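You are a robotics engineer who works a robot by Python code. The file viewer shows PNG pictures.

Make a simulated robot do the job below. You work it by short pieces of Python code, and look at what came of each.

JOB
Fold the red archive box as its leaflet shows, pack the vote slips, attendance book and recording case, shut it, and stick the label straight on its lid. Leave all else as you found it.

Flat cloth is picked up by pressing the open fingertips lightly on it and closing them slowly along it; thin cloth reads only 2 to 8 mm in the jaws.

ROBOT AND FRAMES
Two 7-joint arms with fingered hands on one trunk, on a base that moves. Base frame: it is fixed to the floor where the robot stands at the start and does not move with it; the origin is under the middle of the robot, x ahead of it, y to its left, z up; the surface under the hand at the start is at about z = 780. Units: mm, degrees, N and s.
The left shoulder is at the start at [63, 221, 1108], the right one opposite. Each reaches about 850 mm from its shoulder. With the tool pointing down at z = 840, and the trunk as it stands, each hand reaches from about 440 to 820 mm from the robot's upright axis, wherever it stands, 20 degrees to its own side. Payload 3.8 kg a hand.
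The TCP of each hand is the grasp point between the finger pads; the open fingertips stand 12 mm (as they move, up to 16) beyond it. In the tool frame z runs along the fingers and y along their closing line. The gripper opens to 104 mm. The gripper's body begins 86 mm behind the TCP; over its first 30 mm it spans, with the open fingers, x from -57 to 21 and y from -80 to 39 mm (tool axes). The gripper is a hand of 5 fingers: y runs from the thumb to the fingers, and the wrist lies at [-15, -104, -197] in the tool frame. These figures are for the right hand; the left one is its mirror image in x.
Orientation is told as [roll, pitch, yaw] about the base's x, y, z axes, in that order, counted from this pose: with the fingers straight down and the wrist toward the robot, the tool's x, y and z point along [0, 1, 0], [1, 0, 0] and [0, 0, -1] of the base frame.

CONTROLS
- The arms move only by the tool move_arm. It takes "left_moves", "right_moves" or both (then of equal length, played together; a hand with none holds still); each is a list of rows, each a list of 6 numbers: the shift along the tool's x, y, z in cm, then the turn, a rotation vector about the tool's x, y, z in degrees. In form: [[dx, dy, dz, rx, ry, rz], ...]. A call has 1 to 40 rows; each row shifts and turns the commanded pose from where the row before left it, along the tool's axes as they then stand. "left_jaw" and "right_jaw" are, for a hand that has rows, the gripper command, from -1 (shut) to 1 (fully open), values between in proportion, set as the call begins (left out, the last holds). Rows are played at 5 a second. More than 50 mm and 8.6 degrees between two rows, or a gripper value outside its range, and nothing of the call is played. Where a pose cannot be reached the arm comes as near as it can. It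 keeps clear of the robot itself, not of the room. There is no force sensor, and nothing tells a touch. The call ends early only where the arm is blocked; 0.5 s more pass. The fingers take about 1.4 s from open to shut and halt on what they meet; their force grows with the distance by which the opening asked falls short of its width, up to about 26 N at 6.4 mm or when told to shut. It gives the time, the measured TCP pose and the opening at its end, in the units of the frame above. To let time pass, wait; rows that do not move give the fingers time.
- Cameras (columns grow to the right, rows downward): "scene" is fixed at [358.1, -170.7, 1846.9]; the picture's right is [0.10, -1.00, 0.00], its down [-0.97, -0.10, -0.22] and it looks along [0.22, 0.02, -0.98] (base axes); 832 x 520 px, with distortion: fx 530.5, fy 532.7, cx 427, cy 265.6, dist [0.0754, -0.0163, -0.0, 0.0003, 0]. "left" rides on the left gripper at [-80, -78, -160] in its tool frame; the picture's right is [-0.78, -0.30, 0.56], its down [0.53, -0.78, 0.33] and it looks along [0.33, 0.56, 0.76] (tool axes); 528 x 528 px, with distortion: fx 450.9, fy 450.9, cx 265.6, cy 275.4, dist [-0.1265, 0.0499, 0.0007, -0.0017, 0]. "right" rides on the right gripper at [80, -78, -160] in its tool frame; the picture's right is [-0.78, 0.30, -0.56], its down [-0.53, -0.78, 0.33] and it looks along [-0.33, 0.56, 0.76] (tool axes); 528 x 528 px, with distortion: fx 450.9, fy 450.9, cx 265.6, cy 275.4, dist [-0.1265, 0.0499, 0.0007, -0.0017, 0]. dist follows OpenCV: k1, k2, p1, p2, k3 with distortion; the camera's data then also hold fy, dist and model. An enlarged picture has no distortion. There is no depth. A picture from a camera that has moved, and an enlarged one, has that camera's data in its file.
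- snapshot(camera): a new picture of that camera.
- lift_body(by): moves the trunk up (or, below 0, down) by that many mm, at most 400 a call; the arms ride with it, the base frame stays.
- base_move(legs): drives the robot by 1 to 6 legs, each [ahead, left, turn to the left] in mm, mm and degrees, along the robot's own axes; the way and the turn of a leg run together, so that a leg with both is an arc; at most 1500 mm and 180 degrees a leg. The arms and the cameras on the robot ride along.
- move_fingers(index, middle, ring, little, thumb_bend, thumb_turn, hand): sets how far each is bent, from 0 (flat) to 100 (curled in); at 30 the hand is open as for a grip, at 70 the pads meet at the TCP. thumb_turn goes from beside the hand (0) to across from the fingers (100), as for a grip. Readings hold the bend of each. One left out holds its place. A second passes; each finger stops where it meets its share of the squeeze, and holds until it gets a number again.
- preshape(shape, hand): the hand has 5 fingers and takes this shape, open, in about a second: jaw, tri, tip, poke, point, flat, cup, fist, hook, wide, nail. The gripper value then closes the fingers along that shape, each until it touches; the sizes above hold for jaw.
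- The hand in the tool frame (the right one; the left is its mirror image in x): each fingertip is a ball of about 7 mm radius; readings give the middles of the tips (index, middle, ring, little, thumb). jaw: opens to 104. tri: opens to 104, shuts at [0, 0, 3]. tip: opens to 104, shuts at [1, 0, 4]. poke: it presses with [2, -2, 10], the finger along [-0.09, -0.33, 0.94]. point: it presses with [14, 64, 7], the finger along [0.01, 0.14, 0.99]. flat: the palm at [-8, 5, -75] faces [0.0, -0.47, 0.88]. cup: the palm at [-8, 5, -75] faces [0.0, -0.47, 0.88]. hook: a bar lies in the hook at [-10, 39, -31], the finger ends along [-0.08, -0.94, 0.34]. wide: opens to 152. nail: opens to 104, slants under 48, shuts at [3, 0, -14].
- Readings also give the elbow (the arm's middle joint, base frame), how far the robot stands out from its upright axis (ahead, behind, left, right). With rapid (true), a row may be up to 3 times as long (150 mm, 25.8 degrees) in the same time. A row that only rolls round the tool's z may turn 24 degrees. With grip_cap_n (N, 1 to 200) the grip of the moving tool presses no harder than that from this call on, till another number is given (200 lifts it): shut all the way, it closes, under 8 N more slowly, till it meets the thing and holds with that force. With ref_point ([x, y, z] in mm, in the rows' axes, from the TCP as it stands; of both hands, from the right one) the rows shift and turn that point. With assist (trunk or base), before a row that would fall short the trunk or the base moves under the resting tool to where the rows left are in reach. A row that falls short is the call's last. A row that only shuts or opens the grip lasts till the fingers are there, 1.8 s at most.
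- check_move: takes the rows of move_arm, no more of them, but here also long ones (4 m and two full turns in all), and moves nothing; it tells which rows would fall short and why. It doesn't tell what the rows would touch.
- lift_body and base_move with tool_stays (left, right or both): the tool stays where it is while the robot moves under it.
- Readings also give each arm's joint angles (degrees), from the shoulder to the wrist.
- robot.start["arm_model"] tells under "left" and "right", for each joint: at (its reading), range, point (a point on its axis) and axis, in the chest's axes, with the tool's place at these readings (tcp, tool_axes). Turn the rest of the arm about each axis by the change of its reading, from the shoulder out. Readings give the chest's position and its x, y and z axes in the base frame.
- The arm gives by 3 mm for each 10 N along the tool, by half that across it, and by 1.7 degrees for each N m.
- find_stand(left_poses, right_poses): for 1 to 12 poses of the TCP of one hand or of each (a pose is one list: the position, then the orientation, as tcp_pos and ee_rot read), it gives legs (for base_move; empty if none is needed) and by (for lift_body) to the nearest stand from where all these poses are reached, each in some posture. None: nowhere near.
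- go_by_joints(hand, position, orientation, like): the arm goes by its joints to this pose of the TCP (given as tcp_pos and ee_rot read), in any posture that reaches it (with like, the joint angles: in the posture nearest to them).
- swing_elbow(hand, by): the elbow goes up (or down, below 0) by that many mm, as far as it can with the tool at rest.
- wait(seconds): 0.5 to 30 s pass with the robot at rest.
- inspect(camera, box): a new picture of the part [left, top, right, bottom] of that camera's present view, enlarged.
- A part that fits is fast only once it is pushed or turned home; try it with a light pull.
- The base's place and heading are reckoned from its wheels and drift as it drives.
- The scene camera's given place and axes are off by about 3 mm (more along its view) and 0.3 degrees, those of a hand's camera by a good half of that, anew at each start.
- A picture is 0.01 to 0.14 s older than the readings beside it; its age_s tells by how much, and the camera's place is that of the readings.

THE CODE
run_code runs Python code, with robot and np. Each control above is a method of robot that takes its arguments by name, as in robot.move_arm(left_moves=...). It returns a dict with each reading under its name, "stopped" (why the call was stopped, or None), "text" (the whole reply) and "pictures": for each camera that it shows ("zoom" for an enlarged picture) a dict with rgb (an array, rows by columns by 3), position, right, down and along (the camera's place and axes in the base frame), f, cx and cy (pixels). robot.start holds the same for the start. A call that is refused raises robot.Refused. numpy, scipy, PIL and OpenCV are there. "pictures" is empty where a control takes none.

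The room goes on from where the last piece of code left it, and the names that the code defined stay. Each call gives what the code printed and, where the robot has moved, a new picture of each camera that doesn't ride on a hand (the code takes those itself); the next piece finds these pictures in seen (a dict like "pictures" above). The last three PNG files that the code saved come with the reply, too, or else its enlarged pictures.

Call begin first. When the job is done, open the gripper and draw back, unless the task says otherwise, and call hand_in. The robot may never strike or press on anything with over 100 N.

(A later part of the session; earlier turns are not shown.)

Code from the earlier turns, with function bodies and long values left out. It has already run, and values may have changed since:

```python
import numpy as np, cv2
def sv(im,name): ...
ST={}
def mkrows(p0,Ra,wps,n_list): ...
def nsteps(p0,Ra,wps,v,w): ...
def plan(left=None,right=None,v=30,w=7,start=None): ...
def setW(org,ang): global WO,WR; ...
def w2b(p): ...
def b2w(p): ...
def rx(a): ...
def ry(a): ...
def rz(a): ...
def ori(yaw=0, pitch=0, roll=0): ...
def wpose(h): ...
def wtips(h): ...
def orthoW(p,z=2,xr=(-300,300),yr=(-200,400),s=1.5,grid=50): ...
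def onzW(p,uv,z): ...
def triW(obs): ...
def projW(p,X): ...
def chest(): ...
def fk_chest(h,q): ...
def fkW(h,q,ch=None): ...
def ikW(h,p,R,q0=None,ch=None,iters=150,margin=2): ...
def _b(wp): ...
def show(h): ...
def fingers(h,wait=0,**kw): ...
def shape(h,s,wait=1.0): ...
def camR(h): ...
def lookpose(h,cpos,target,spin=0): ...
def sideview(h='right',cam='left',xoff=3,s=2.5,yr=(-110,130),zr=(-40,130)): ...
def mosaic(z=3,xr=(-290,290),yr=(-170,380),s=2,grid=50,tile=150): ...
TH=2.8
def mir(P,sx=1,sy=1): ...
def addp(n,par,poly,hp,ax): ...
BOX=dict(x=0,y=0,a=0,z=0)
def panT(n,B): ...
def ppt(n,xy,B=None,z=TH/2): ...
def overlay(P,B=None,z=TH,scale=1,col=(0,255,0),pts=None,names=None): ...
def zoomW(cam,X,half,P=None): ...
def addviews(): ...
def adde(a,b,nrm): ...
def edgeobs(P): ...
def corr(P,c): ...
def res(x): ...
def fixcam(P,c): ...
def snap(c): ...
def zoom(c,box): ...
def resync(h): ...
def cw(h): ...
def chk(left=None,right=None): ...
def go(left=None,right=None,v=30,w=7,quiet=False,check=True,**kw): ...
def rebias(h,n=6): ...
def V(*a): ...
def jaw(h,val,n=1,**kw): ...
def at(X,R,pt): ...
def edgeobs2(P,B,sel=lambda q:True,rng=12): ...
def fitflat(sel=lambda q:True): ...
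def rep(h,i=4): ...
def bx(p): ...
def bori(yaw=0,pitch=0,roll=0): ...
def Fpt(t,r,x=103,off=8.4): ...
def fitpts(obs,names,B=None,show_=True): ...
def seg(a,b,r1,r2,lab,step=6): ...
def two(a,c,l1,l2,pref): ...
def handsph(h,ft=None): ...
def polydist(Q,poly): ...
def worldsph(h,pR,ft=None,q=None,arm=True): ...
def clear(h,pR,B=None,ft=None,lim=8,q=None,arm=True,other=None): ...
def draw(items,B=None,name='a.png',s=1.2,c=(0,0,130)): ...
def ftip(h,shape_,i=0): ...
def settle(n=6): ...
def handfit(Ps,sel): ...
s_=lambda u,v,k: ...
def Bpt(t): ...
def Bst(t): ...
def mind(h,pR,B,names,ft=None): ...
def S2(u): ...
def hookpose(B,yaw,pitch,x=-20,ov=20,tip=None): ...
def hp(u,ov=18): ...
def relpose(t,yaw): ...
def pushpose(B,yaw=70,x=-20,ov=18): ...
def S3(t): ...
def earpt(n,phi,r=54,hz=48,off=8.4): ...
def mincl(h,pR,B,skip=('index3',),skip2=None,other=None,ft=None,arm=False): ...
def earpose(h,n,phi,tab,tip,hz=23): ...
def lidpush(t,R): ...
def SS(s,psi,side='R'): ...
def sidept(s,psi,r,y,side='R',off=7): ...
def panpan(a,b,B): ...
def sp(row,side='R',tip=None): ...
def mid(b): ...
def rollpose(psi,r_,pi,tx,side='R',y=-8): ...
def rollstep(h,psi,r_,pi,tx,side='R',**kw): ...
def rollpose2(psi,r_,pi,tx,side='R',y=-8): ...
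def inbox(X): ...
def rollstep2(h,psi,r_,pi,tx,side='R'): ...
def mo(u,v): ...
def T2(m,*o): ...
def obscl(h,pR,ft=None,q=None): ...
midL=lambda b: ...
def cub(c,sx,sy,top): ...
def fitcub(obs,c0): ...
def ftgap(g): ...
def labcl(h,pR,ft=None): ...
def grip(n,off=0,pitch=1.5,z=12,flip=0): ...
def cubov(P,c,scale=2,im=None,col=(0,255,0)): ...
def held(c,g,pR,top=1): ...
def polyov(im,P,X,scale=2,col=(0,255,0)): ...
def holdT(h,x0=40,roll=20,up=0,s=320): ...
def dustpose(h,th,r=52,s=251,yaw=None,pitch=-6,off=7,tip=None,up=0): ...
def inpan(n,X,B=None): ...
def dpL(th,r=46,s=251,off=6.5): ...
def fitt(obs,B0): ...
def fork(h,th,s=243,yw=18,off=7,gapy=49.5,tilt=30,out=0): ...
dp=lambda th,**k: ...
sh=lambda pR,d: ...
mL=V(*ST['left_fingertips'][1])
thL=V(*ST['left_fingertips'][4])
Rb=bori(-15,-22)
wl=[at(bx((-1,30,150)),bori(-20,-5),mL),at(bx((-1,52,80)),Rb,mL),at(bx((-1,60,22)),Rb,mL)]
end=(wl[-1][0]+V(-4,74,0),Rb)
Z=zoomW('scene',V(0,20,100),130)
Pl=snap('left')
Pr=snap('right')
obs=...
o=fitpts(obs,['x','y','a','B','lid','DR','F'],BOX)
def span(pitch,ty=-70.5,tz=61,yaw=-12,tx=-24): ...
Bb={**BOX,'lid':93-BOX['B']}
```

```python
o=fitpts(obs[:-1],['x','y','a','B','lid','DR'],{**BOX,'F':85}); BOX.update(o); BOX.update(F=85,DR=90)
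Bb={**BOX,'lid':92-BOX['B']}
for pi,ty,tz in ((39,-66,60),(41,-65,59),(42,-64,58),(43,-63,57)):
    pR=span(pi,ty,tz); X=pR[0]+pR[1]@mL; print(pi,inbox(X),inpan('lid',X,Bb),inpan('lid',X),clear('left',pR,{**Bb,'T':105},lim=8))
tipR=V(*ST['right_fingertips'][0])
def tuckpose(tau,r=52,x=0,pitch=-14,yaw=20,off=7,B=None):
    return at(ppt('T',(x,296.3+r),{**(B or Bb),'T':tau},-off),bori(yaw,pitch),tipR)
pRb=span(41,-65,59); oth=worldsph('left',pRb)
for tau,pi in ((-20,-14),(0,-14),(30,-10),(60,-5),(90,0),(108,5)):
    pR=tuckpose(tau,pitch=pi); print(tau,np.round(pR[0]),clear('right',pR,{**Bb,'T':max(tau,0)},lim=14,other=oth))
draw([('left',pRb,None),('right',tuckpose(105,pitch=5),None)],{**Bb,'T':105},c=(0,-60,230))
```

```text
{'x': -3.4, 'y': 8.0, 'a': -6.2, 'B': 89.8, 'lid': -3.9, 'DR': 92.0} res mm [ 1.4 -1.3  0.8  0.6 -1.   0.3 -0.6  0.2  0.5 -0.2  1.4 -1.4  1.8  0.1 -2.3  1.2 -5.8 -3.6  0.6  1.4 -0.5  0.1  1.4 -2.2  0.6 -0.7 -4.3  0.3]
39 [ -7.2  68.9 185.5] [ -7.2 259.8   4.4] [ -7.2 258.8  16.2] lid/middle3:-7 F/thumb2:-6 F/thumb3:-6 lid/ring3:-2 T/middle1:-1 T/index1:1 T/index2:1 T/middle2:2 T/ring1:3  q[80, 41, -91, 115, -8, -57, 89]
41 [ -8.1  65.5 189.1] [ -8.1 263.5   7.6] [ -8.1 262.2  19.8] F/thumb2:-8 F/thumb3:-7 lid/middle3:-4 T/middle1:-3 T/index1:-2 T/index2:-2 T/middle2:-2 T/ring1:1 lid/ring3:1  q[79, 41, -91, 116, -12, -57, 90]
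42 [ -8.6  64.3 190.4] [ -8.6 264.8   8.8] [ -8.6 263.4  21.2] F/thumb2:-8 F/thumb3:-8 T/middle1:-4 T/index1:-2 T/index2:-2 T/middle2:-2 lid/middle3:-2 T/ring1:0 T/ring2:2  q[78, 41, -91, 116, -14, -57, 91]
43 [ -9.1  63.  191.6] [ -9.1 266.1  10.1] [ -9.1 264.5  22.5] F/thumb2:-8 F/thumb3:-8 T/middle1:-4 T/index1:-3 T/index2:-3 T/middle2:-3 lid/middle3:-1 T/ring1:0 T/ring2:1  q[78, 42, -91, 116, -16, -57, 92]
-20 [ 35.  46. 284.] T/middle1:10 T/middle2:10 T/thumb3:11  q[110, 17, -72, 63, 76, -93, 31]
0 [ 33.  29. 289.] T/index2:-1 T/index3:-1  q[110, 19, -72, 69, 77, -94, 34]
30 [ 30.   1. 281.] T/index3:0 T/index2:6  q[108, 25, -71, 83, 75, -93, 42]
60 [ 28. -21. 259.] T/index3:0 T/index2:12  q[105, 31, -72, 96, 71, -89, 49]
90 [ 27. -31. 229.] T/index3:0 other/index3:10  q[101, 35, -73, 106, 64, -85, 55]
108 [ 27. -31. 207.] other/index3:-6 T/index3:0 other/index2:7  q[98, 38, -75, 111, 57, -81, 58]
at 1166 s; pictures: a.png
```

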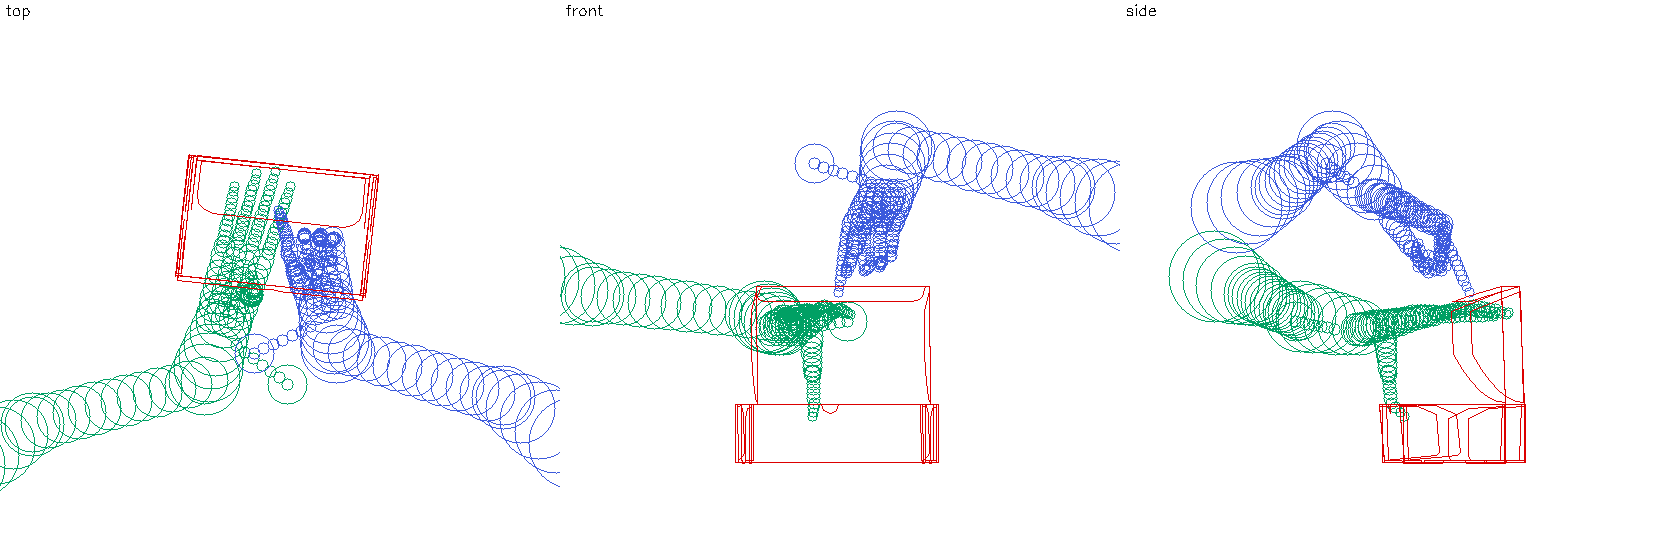

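```python
pRb=span(39,-62,62)
wl=[(pRb[0]+V(0,0,45),pRb[1]),(pRb[0]+V(0,2,15),pRb[1]),pRb]
for w_ in wl: print(clear('left',w_,lim=10,other=worldsph('right',cw('right'))))
go(left=wl,v=15,w=4)
print(inpan('lid',wtips('left')[:3]),inbox(wtips('left')[4]))
oth=worldsph('left',pRb)
p1=tuckpose(-15,B=BOX); wr=[(p1[0]+V(90,-30,50),p1[1]),(p1[0]+V(0,0,45),p1[1]),p1]
for w_ in wr: print(clear('right',w_,lim=20,other=oth))
go(right=wr,v=22)
Z=zoomW('scene',V(0,0,150),130); sv(overlay(Z,scale=1.5),'a.png'); Pl=snap('left'); Pr=snap('right')
sv(np.hstack([overlay(P_,scale=1.4,names=['T','lid','DL','DR','SR','F']) for P_ in(Pl,Pr)]),'b.png')
```

```text
T/middle3:4 lid/middle3:8 T/ring3:9  q[85, 42, -89, 118, 0, -58, 84]
lid/middle3:0 lid/ring3:5 F/thumb3:10  q[82, 41, -90, 115, -5, -57, 87]
F/thumb2:-3 F/thumb3:-2 lid/middle3:1 lid/ring3:6  q[80, 41, -91, 115, -8, -56, 88]
left at [-11.9  12.4 103.9] err [ 2.9 -0.2 -1.3] rot err [ 0.3 -0.2 -0. ] q [ 78.  41. -90. 115.  -9. -56.  88.]
[[ 14.7 257.4  27.7]
 [ -5.9 260.5  11.3]
 [-28.9 258.   15.7]] [-21.  -61.7  60.4]
  q[112, 28, -69, 68, 79, -98, 25]
  q[115, 10, -71, 49, 77, -94, 24]
T/middle1:9 T/middle2:9 T/index2:10 T/index3:10 T/thumb3:11 T/ring1:16 T/ring2:16 T/thumb2:18 T/index1:19  q[110, 14, -72, 57, 75, -91, 28]
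right at [ 35.9  63.4 283.3] err [-0.9  0.6  0. ] rot err [ 0.  -0.1  0.1] q [110.  14. -72.  57.  75. -92.  28.]
at 1173 s; pictures: scene, a.png, b.png
```

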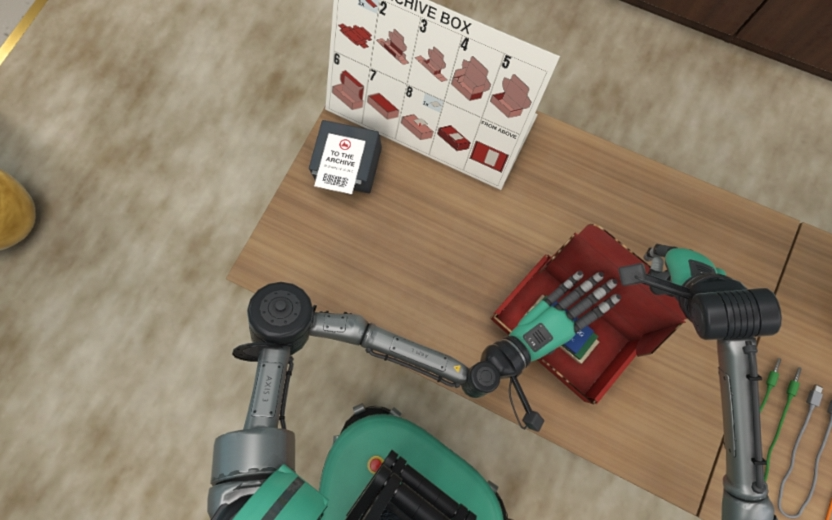

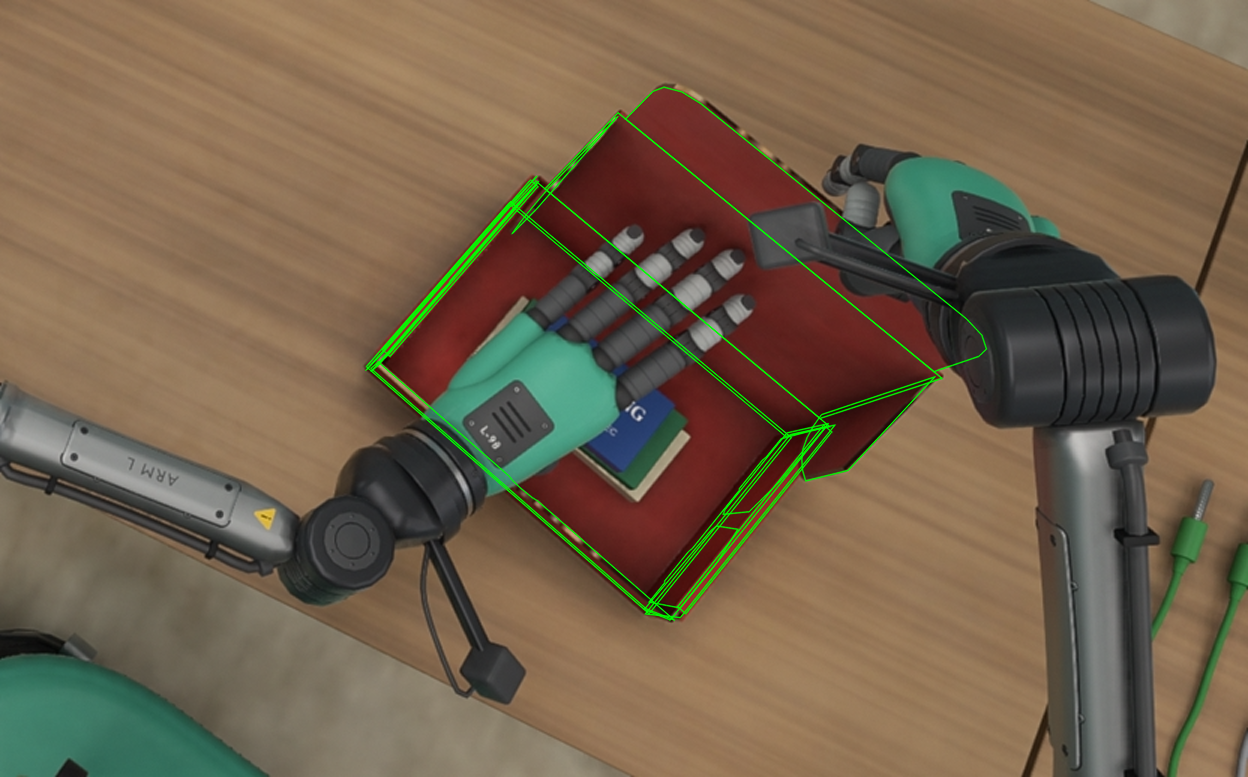

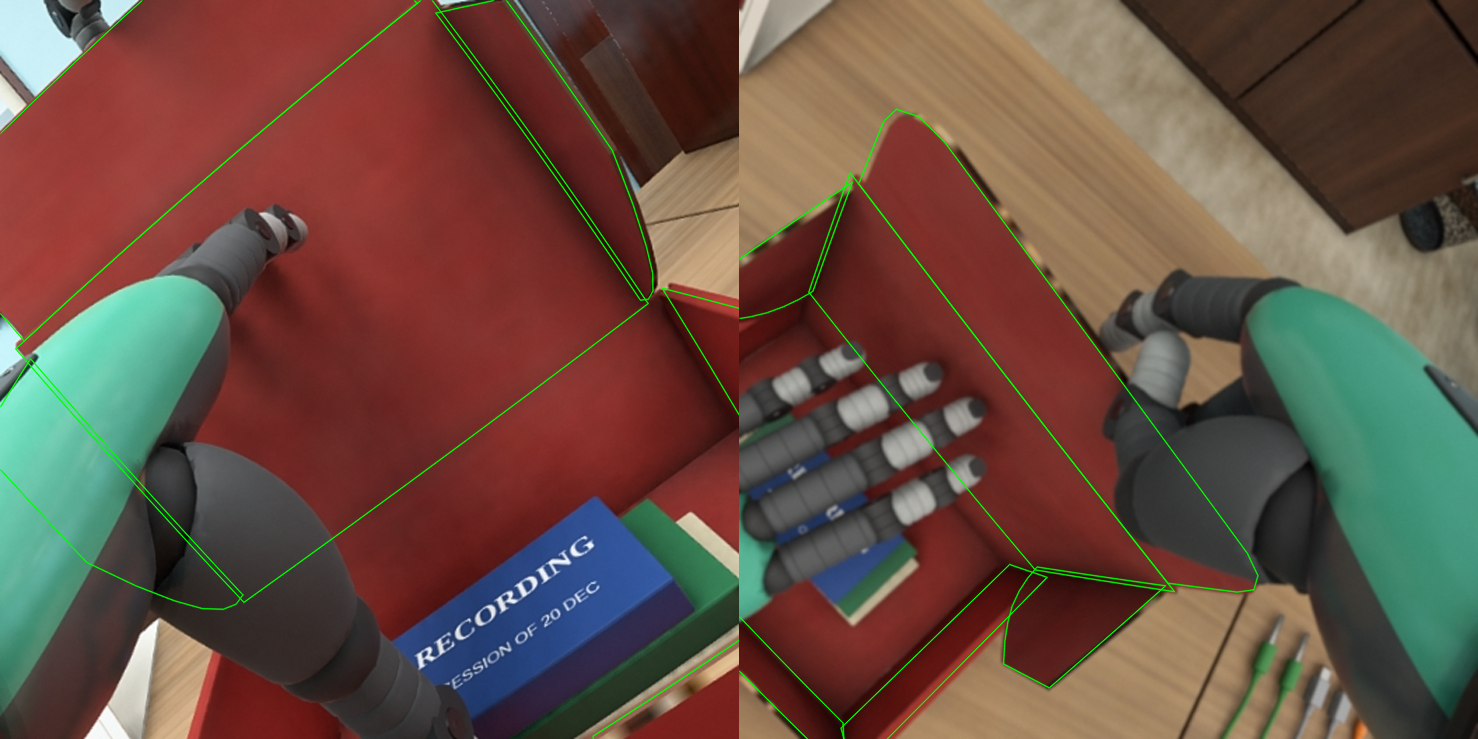

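```python
Bb={**BOX,'lid':90-BOX['B']}
go(right=[tuckpose(0,x=-8,B=BOX),tuckpose(12,x=-8,B=Bb),tuckpose(28,x=-8,pitch=-11,B=Bb),tuckpose(44,x=-8,pitch=-8,B=Bb),tuckpose(60,x=-8,pitch=-5,B=Bb)],v=6,w=2)
Bt={**Bb,'T':60}
Z=zoomW('scene',V(0,0,150),130); sv(overlay(Z,Bt,scale=1.5),'a.png'); Pl=snap('left'); Pr=snap('right')
sv(np.hstack([overlay(P_,Bt,scale=1.4,names=['T','lid','DL','DR','SR','F']) for P_ in(Pl,Pr)]),'b.png')
```

```text
right at [ 20.8 -13.3 262.3] err [-0.3  0.5  1.5] rot err [ 0.7 -0.1 -0.2] q [104.  28. -72.  94.  69. -89.  49.]
at 1177 s; pictures: scene, a.png, b.png
```

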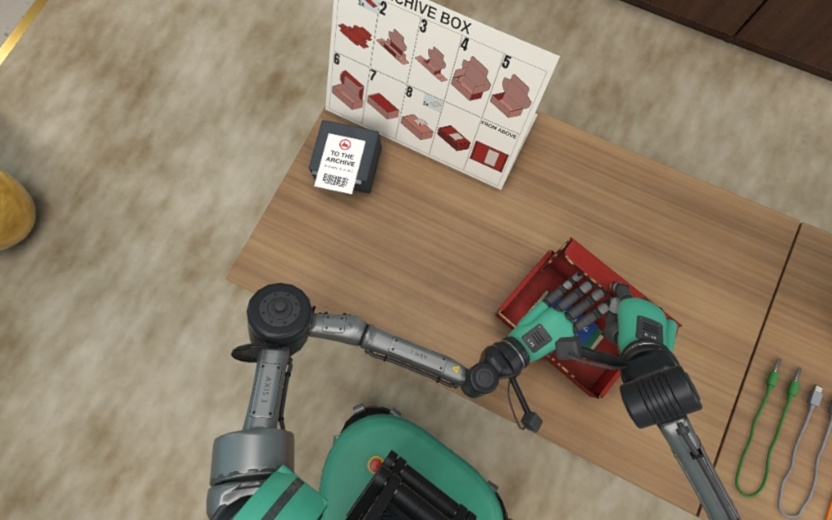

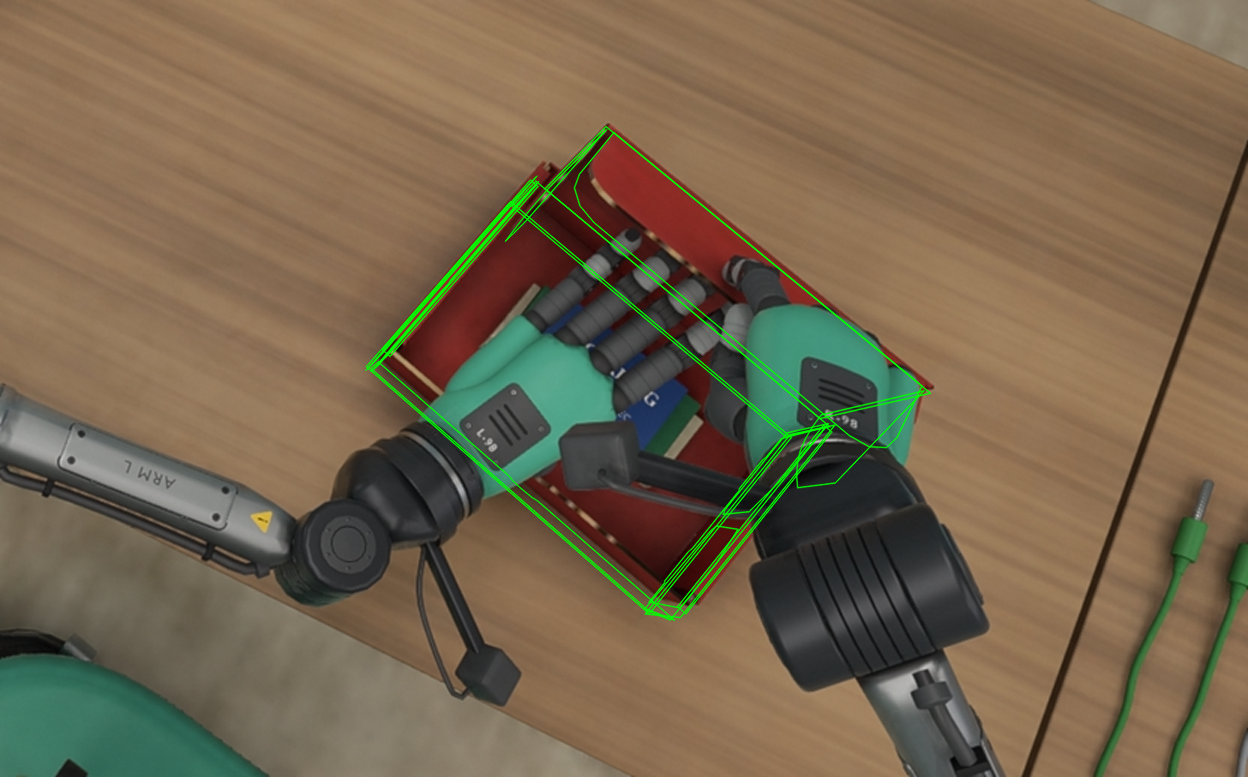

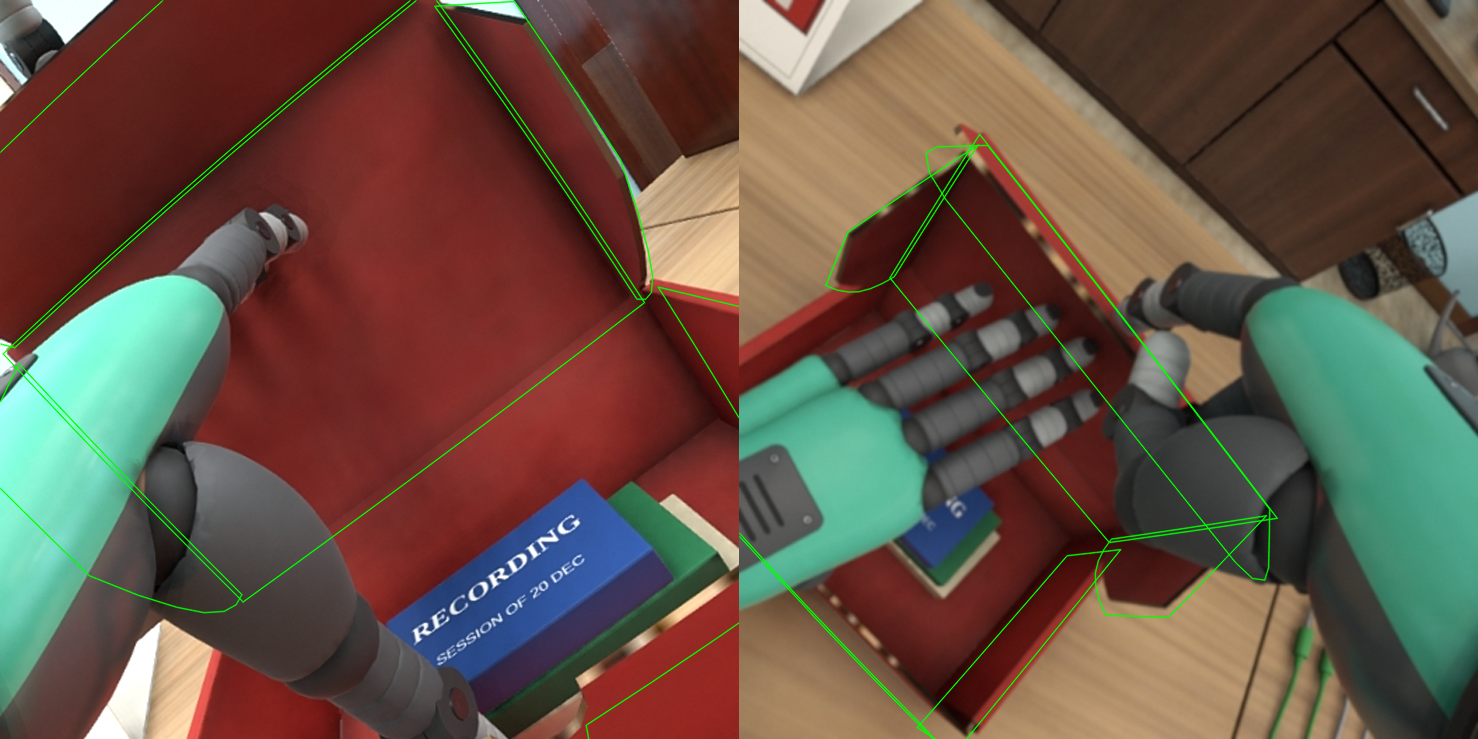

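```python
print(ST['right_fingertips'][0],ST['right_bend'],ST['left_fingertips'])
obs=[(Z,s_(388,353,1.5),'F',(-116.3,-148.3),TH/2),(Z,s_(687,604,1.5),'F',(116.3,-148.3),TH/2),(Z,s_(607,124,1.5),'lid',(-108.8,296.3),TH/2),(Z,s_(934,387,1.5),'lid',(108.8,296.3),TH/2),(Z,s_(546,165,1.5),'B',(-116.3,148.3),TH/2),(Pr,s_(962-739,126,1.4),'lid',(-108.8,296.3),TH/2),(Pr,s_(846-739,232,1.4),'DL',(-172,267),TH/2),(Pr,s_(1167-739,606,1.4),'DR',(172,267),TH/2),(Pl,s_(527,21,1.4),'DR',(172,267),TH/2),(Pl,s_(655,283,1.4),'B',(116.3,148.3),TH/2)]
o=fitpts(obs,['x','y','a','lid','B'],Bb); Bb={**Bb,**o}
for tau in (40,45,50,55): print(tau,inpan('T',wtips('right')[0],{**Bb,'T':tau})-V(0,296.3,0))
sv(np.hstack([overlay(P_,{**Bb,'T':48},scale=1.4,names=['T','lid','DL','DR','SR','F']) for P_ in(Pl,Pr)]),'b.png'); sv(overlay(Z,{**Bb,'T':48},scale=1.5),'a.png')
```

```text
[14.0, 70.3, -2.6] [24.0, 100.0, 100.0, 100.0, 100.0, 93.0] [[-12.0, 95.9, -26.1], [10.8, 104.9, -17.7], [33.1, 97.8, -24.3], [54.0, 78.0, -38.5], [-5.1, -74.1, -4.3]]
{'x': -2.4, 'y': 19.8, 'a': -5.5, 'lid': 3.7, 'B': 90.5} res mm [ 0.  -0.8  0.1  0.8 -1.7  0.5 -1.6  0.2 -0.9  1.4  7.1  2.9 -0.6  0.5  0.1  2.9 -1.  -1.  -6.4  2.8]
40 [-10.   49.9  -1.3]
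45 [-10.   49.5  -5.6]
50 [-10.   48.7  -9.9]
55 [-10.   47.5 -14.1]
at 1177 s; pictures: b.png, a.png
```

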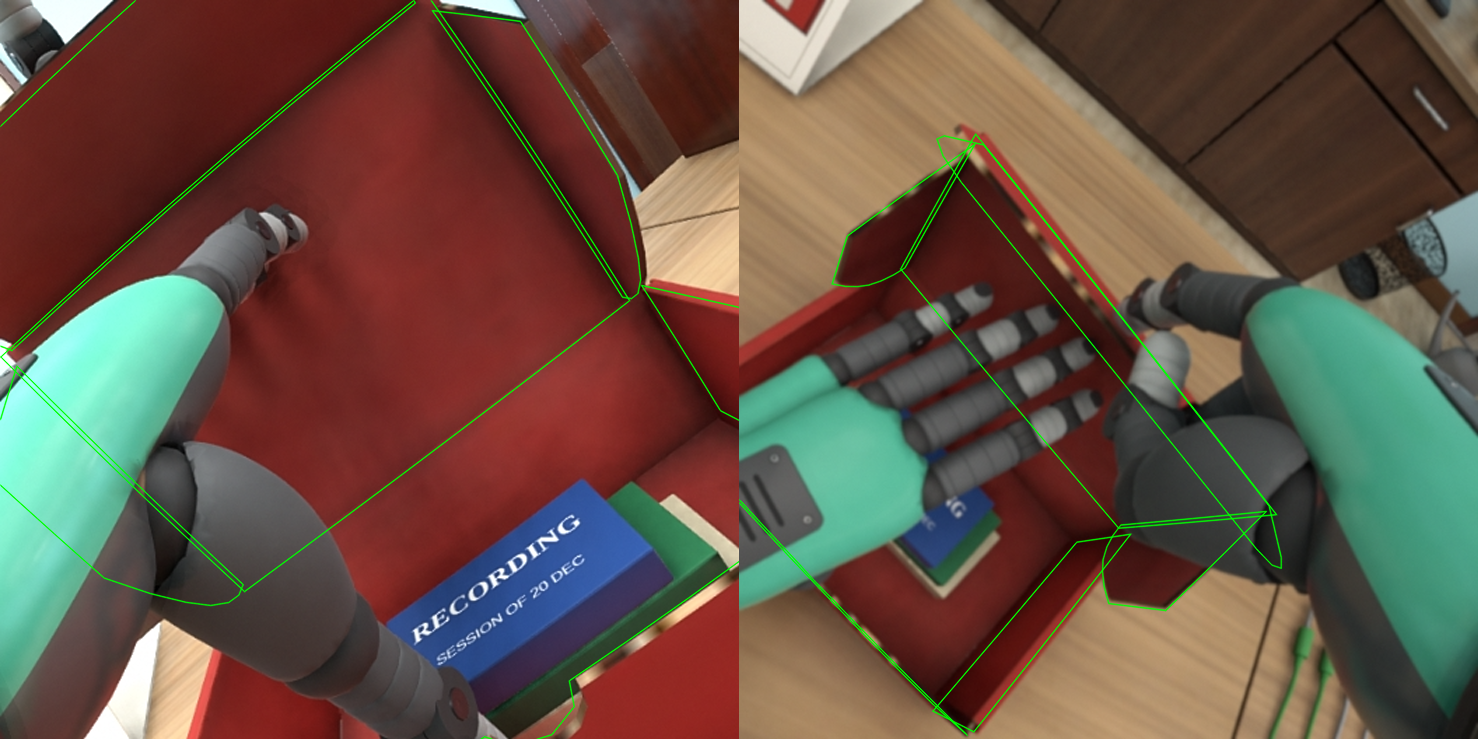

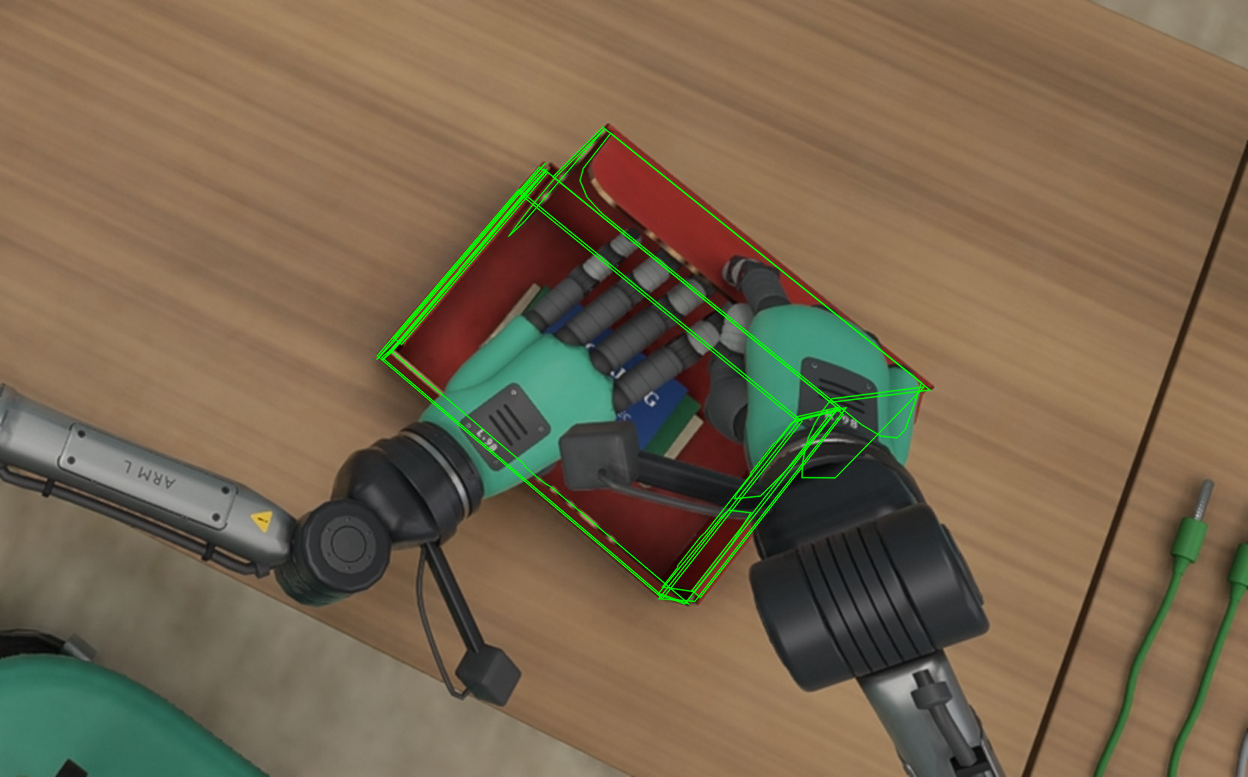

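```python
tipR=V(14,68,-2)
wr=[tuckpose(58,r=49,x=-8,pitch=-8,B=Bb,off=5),tuckpose(72,r=48,x=-8,pitch=-10,B=Bb,off=5),tuckpose(88,r=47,x=-8,pitch=-10,B=Bb,off=5)]
print(cw('right')[0],[np.round(w_[0]) for w_ in wr])
go(right=wr,v=6,w=2)
print(ST['right_fingertips'][0],inpan('T',wtips('right')[0],{**Bb,'T':85})-V(0,296.3,0))
Bt={**Bb,'T':85}
Z=zoomW('scene',V(0,0,150),130); sv(overlay(Z,Bt,scale=1.5),'a.png'); Pl=snap('left'); Pr=snap('right')
sv(np.hstack([overlay(P_,Bt,scale=1.4,names=['T','lid','DL','DR','SR','F']) for P_ in(Pl,Pr)]),'b.png')
```

```text
[ 21.  -13.8 260.8] [array([ 22., -18., 258.]), array([ 21., -23., 249.]), array([ 21., -25., 236.])]
right at [ 19.4 -24.4 238.6] err [-1.5  0.3  2.4] rot err [ 0.8  0.2 -0.4] q [104.  28. -74.  94.  72. -90.  50.]
[14.2, 67.5, -3.5] [-9.3 47.1 -7.4]
at 1179 s; pictures: scene, a.png, b.png
```

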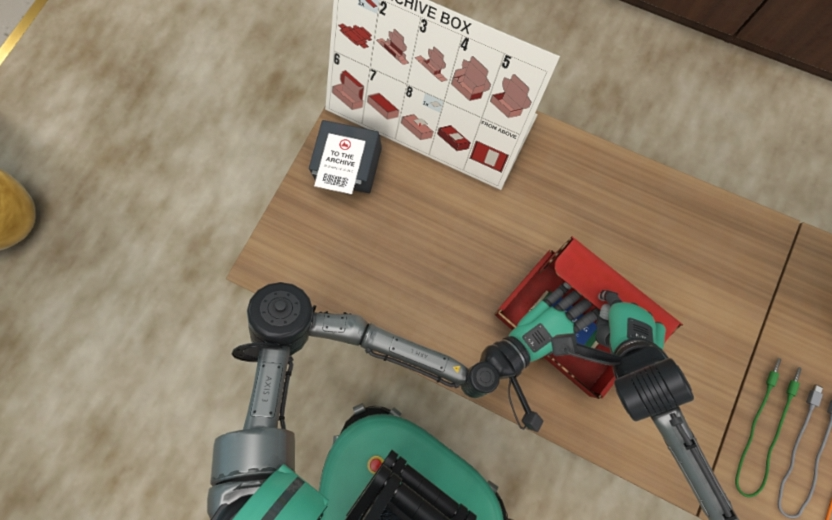

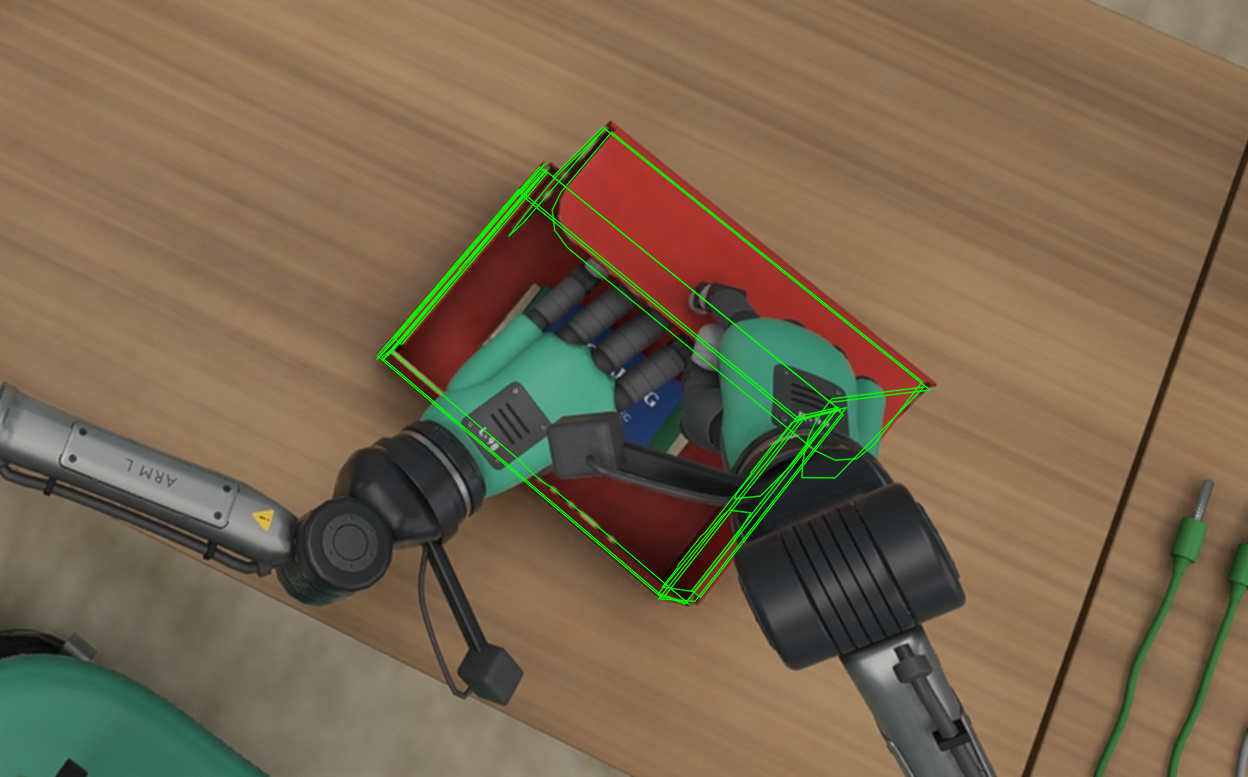

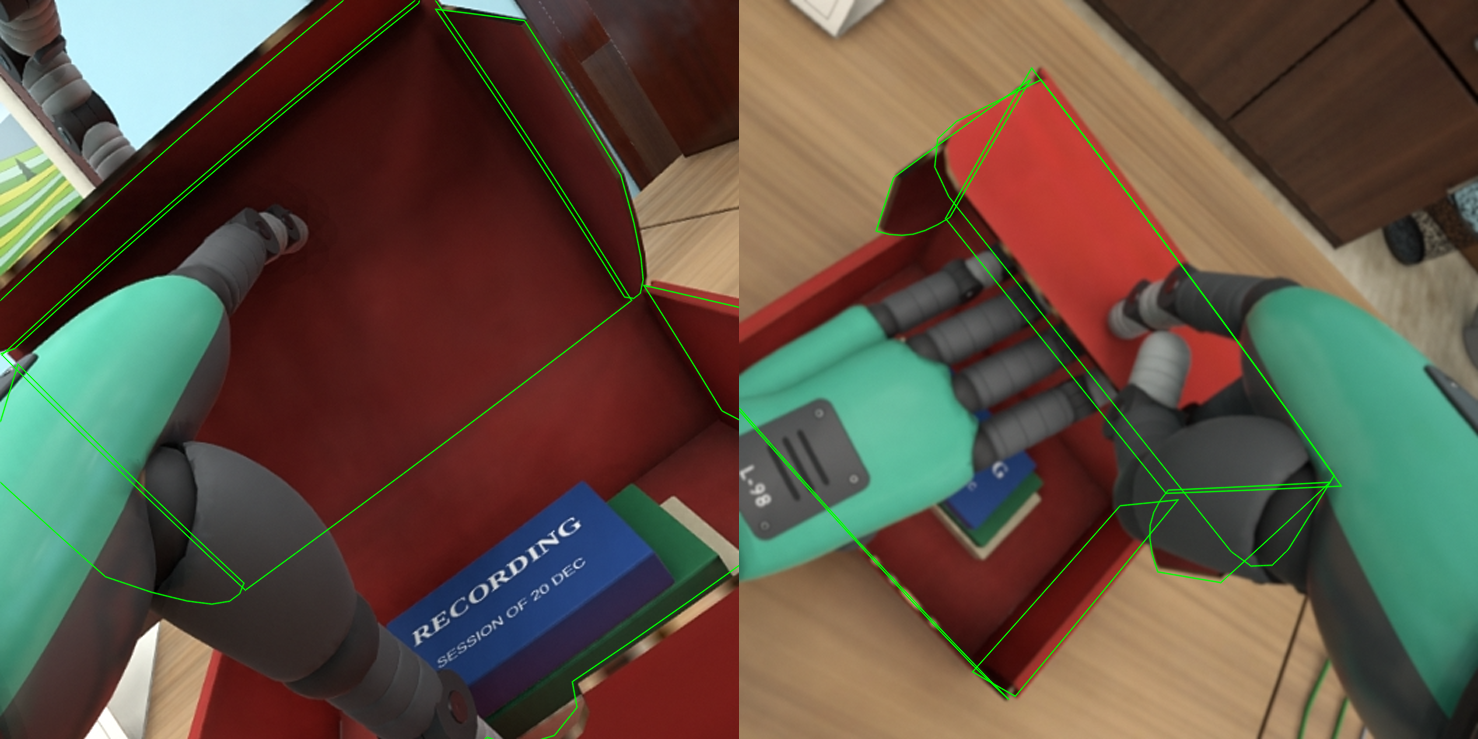

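```python
Bb.update(lid=2.5)
tipR=V(14,65,-3)
go(right=[tuckpose(95,r=47,x=-8,pitch=-6,B=Bb,off=5),tuckpose(103,r=47,x=-8,pitch=-2,B=Bb,off=5)],v=5,w=2)
print(ST['right_fingertips'][0])
fingers('left',index=10,middle=10,ring=10,little=10); print(inpan('lid',wtips('left')[:4],Bb))
tipR=V(14,63,-2.5)
go(right=[tuckpose(110,r=47,x=-8,pitch=2,B=Bb,off=5),tuckpose(116,r=46,x=-8,pitch=5,B=Bb,off=5)],v=4,w=2)
print(ST['right_fingertips'][0],inpan('T',wtips('right')[0],{**Bb,'T':110})-V(0,296.3,0))
Bt={**Bb,'T':110}
Z=zoomW('scene',V(0,0,150),130); sv(overlay(Z,Bt,scale=1.5),'a.png'); Pl=snap('left'); Pr=snap('right')
sv(np.hstack([overlay(P_,Bt,scale=1.4,names=['T','lid','DL','DR','SR','F']) for P_ in(Pl,Pr)]),'b.png')
```

```text
right at [ 19.5 -20.7 218. ] err [-1.1 -1.5  3.6] rot err [ 0.4  0.3 -0.2] q [101.  32. -75. 102.  64. -84.  54.]
[14.2, 65.5, -1.3]
[[ 13.4 242.2  27.5]
 [ -3.7 247.2  11.8]
 [-25.3 244.1  17.1]
 [-49.9 247.3  34.9]]
right at [ 20.1 -15.9 201.7] err [-0.4 -2.7  4.4] rot err [ 1.   0.5 -0. ] q [ 98.  36. -77. 108.  55. -78.  59.]
[14.2, 65.5, -1.3] [-9.  45.  -4.7]
at 1183 s; pictures: scene, a.png, b.png
```

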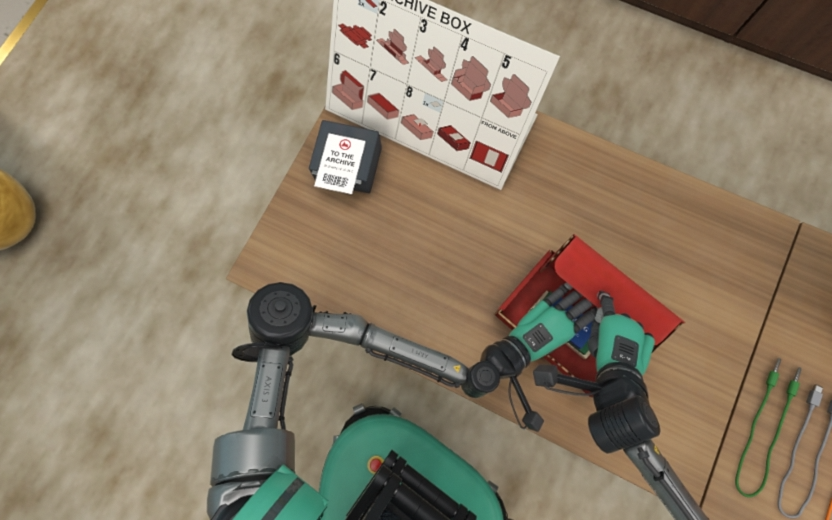

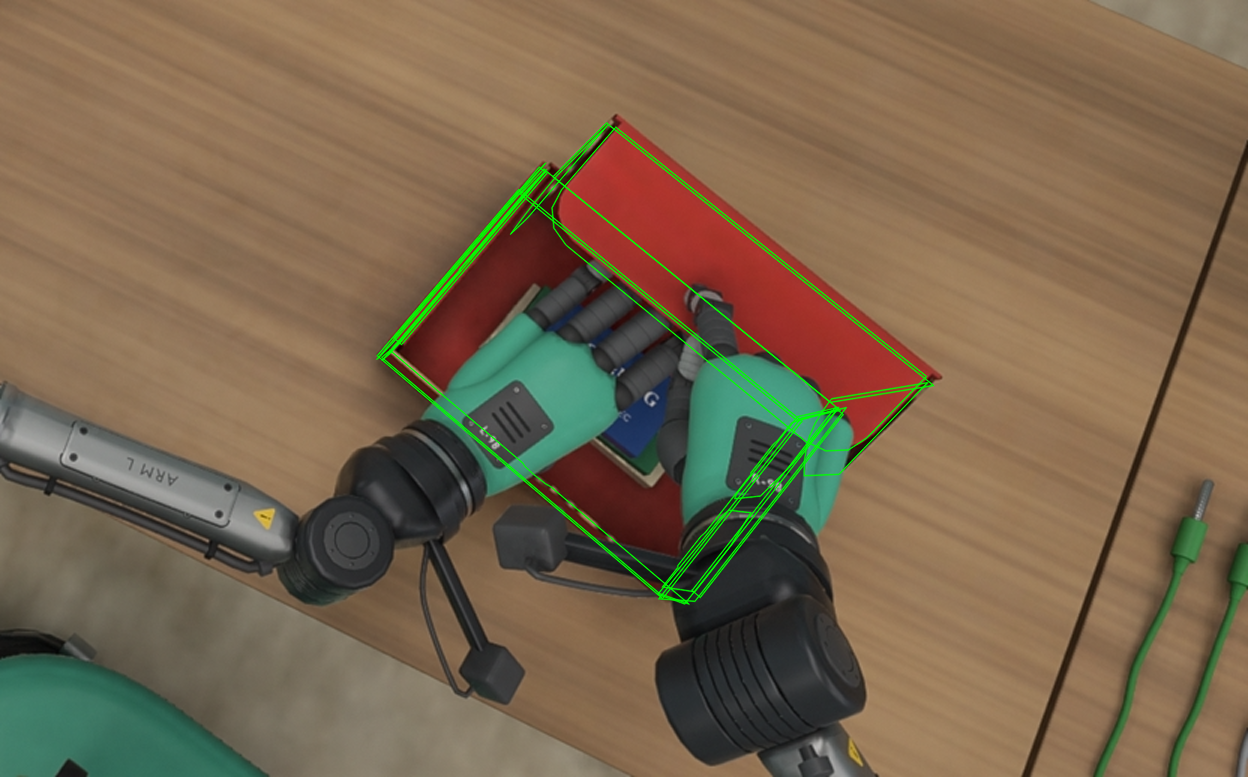

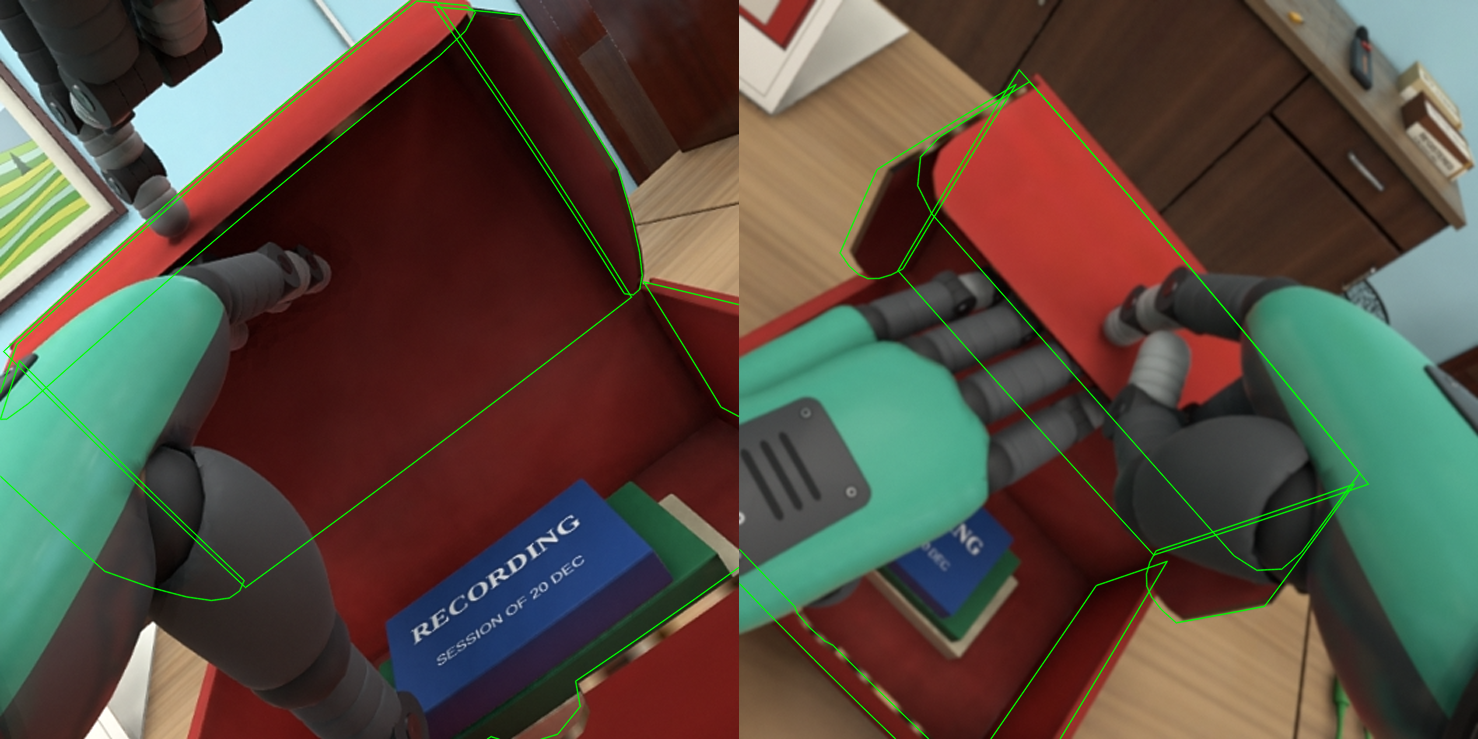

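```python
Bb.update(lid=1.0)
go(right=[tuckpose(122,r=46,x=-8,pitch=5,B=Bb,off=5)],v=3,w=2)
Pl0=snap('left')
go(right=[tuckpose(100,r=48,x=-8,pitch=0,B=Bb,off=7),tuckpose(75,r=50,x=-8,pitch=-5,B=Bb,off=9),tuckpose(60,r=55,x=-8,pitch=-5,B=Bb,off=25)],v=8,w=3)
p,R=cw('right'); go(right=(p+V(130,-10,10),R),v=25)
Bt={**Bb,'T':72}
Z=zoomW('scene',V(0,0,150),130); sv(overlay(Z,Bt,scale=1.5),'a.png'); Pl=snap('left'); Pr=snap('right')
sv(np.hstack([overlay(Pl0,{**Bb,'T':113},names=['T','lid'])]+[overlay(P_,Bt,names=['T','lid','DL','DR','SR','F']) for P_ in(Pl,Pr)]),'b.png')
```

```text
right at [ 19.7  -9.4 199.7] err [-1.2 -1.5  5.6] rot err [ 1.5  0.7 -0. ] q [ 97.  36. -77. 108.  54. -77.  58.]
right at [ 19.   -4.1 273.1] err [-2.6 -2.  -1.5] rot err [-0.1 -0.3  0.1] q [106.  27. -72.  90.  71. -90.  47.]
right at [148.5 -11.5 286. ] err [-3.2  0.6  1.4] rot err [-0.1 -0.2  0.1] q [104.  46. -67.  98.  76. -89.  36.]
at 1189 s; pictures: scene, a.png, b.png
```

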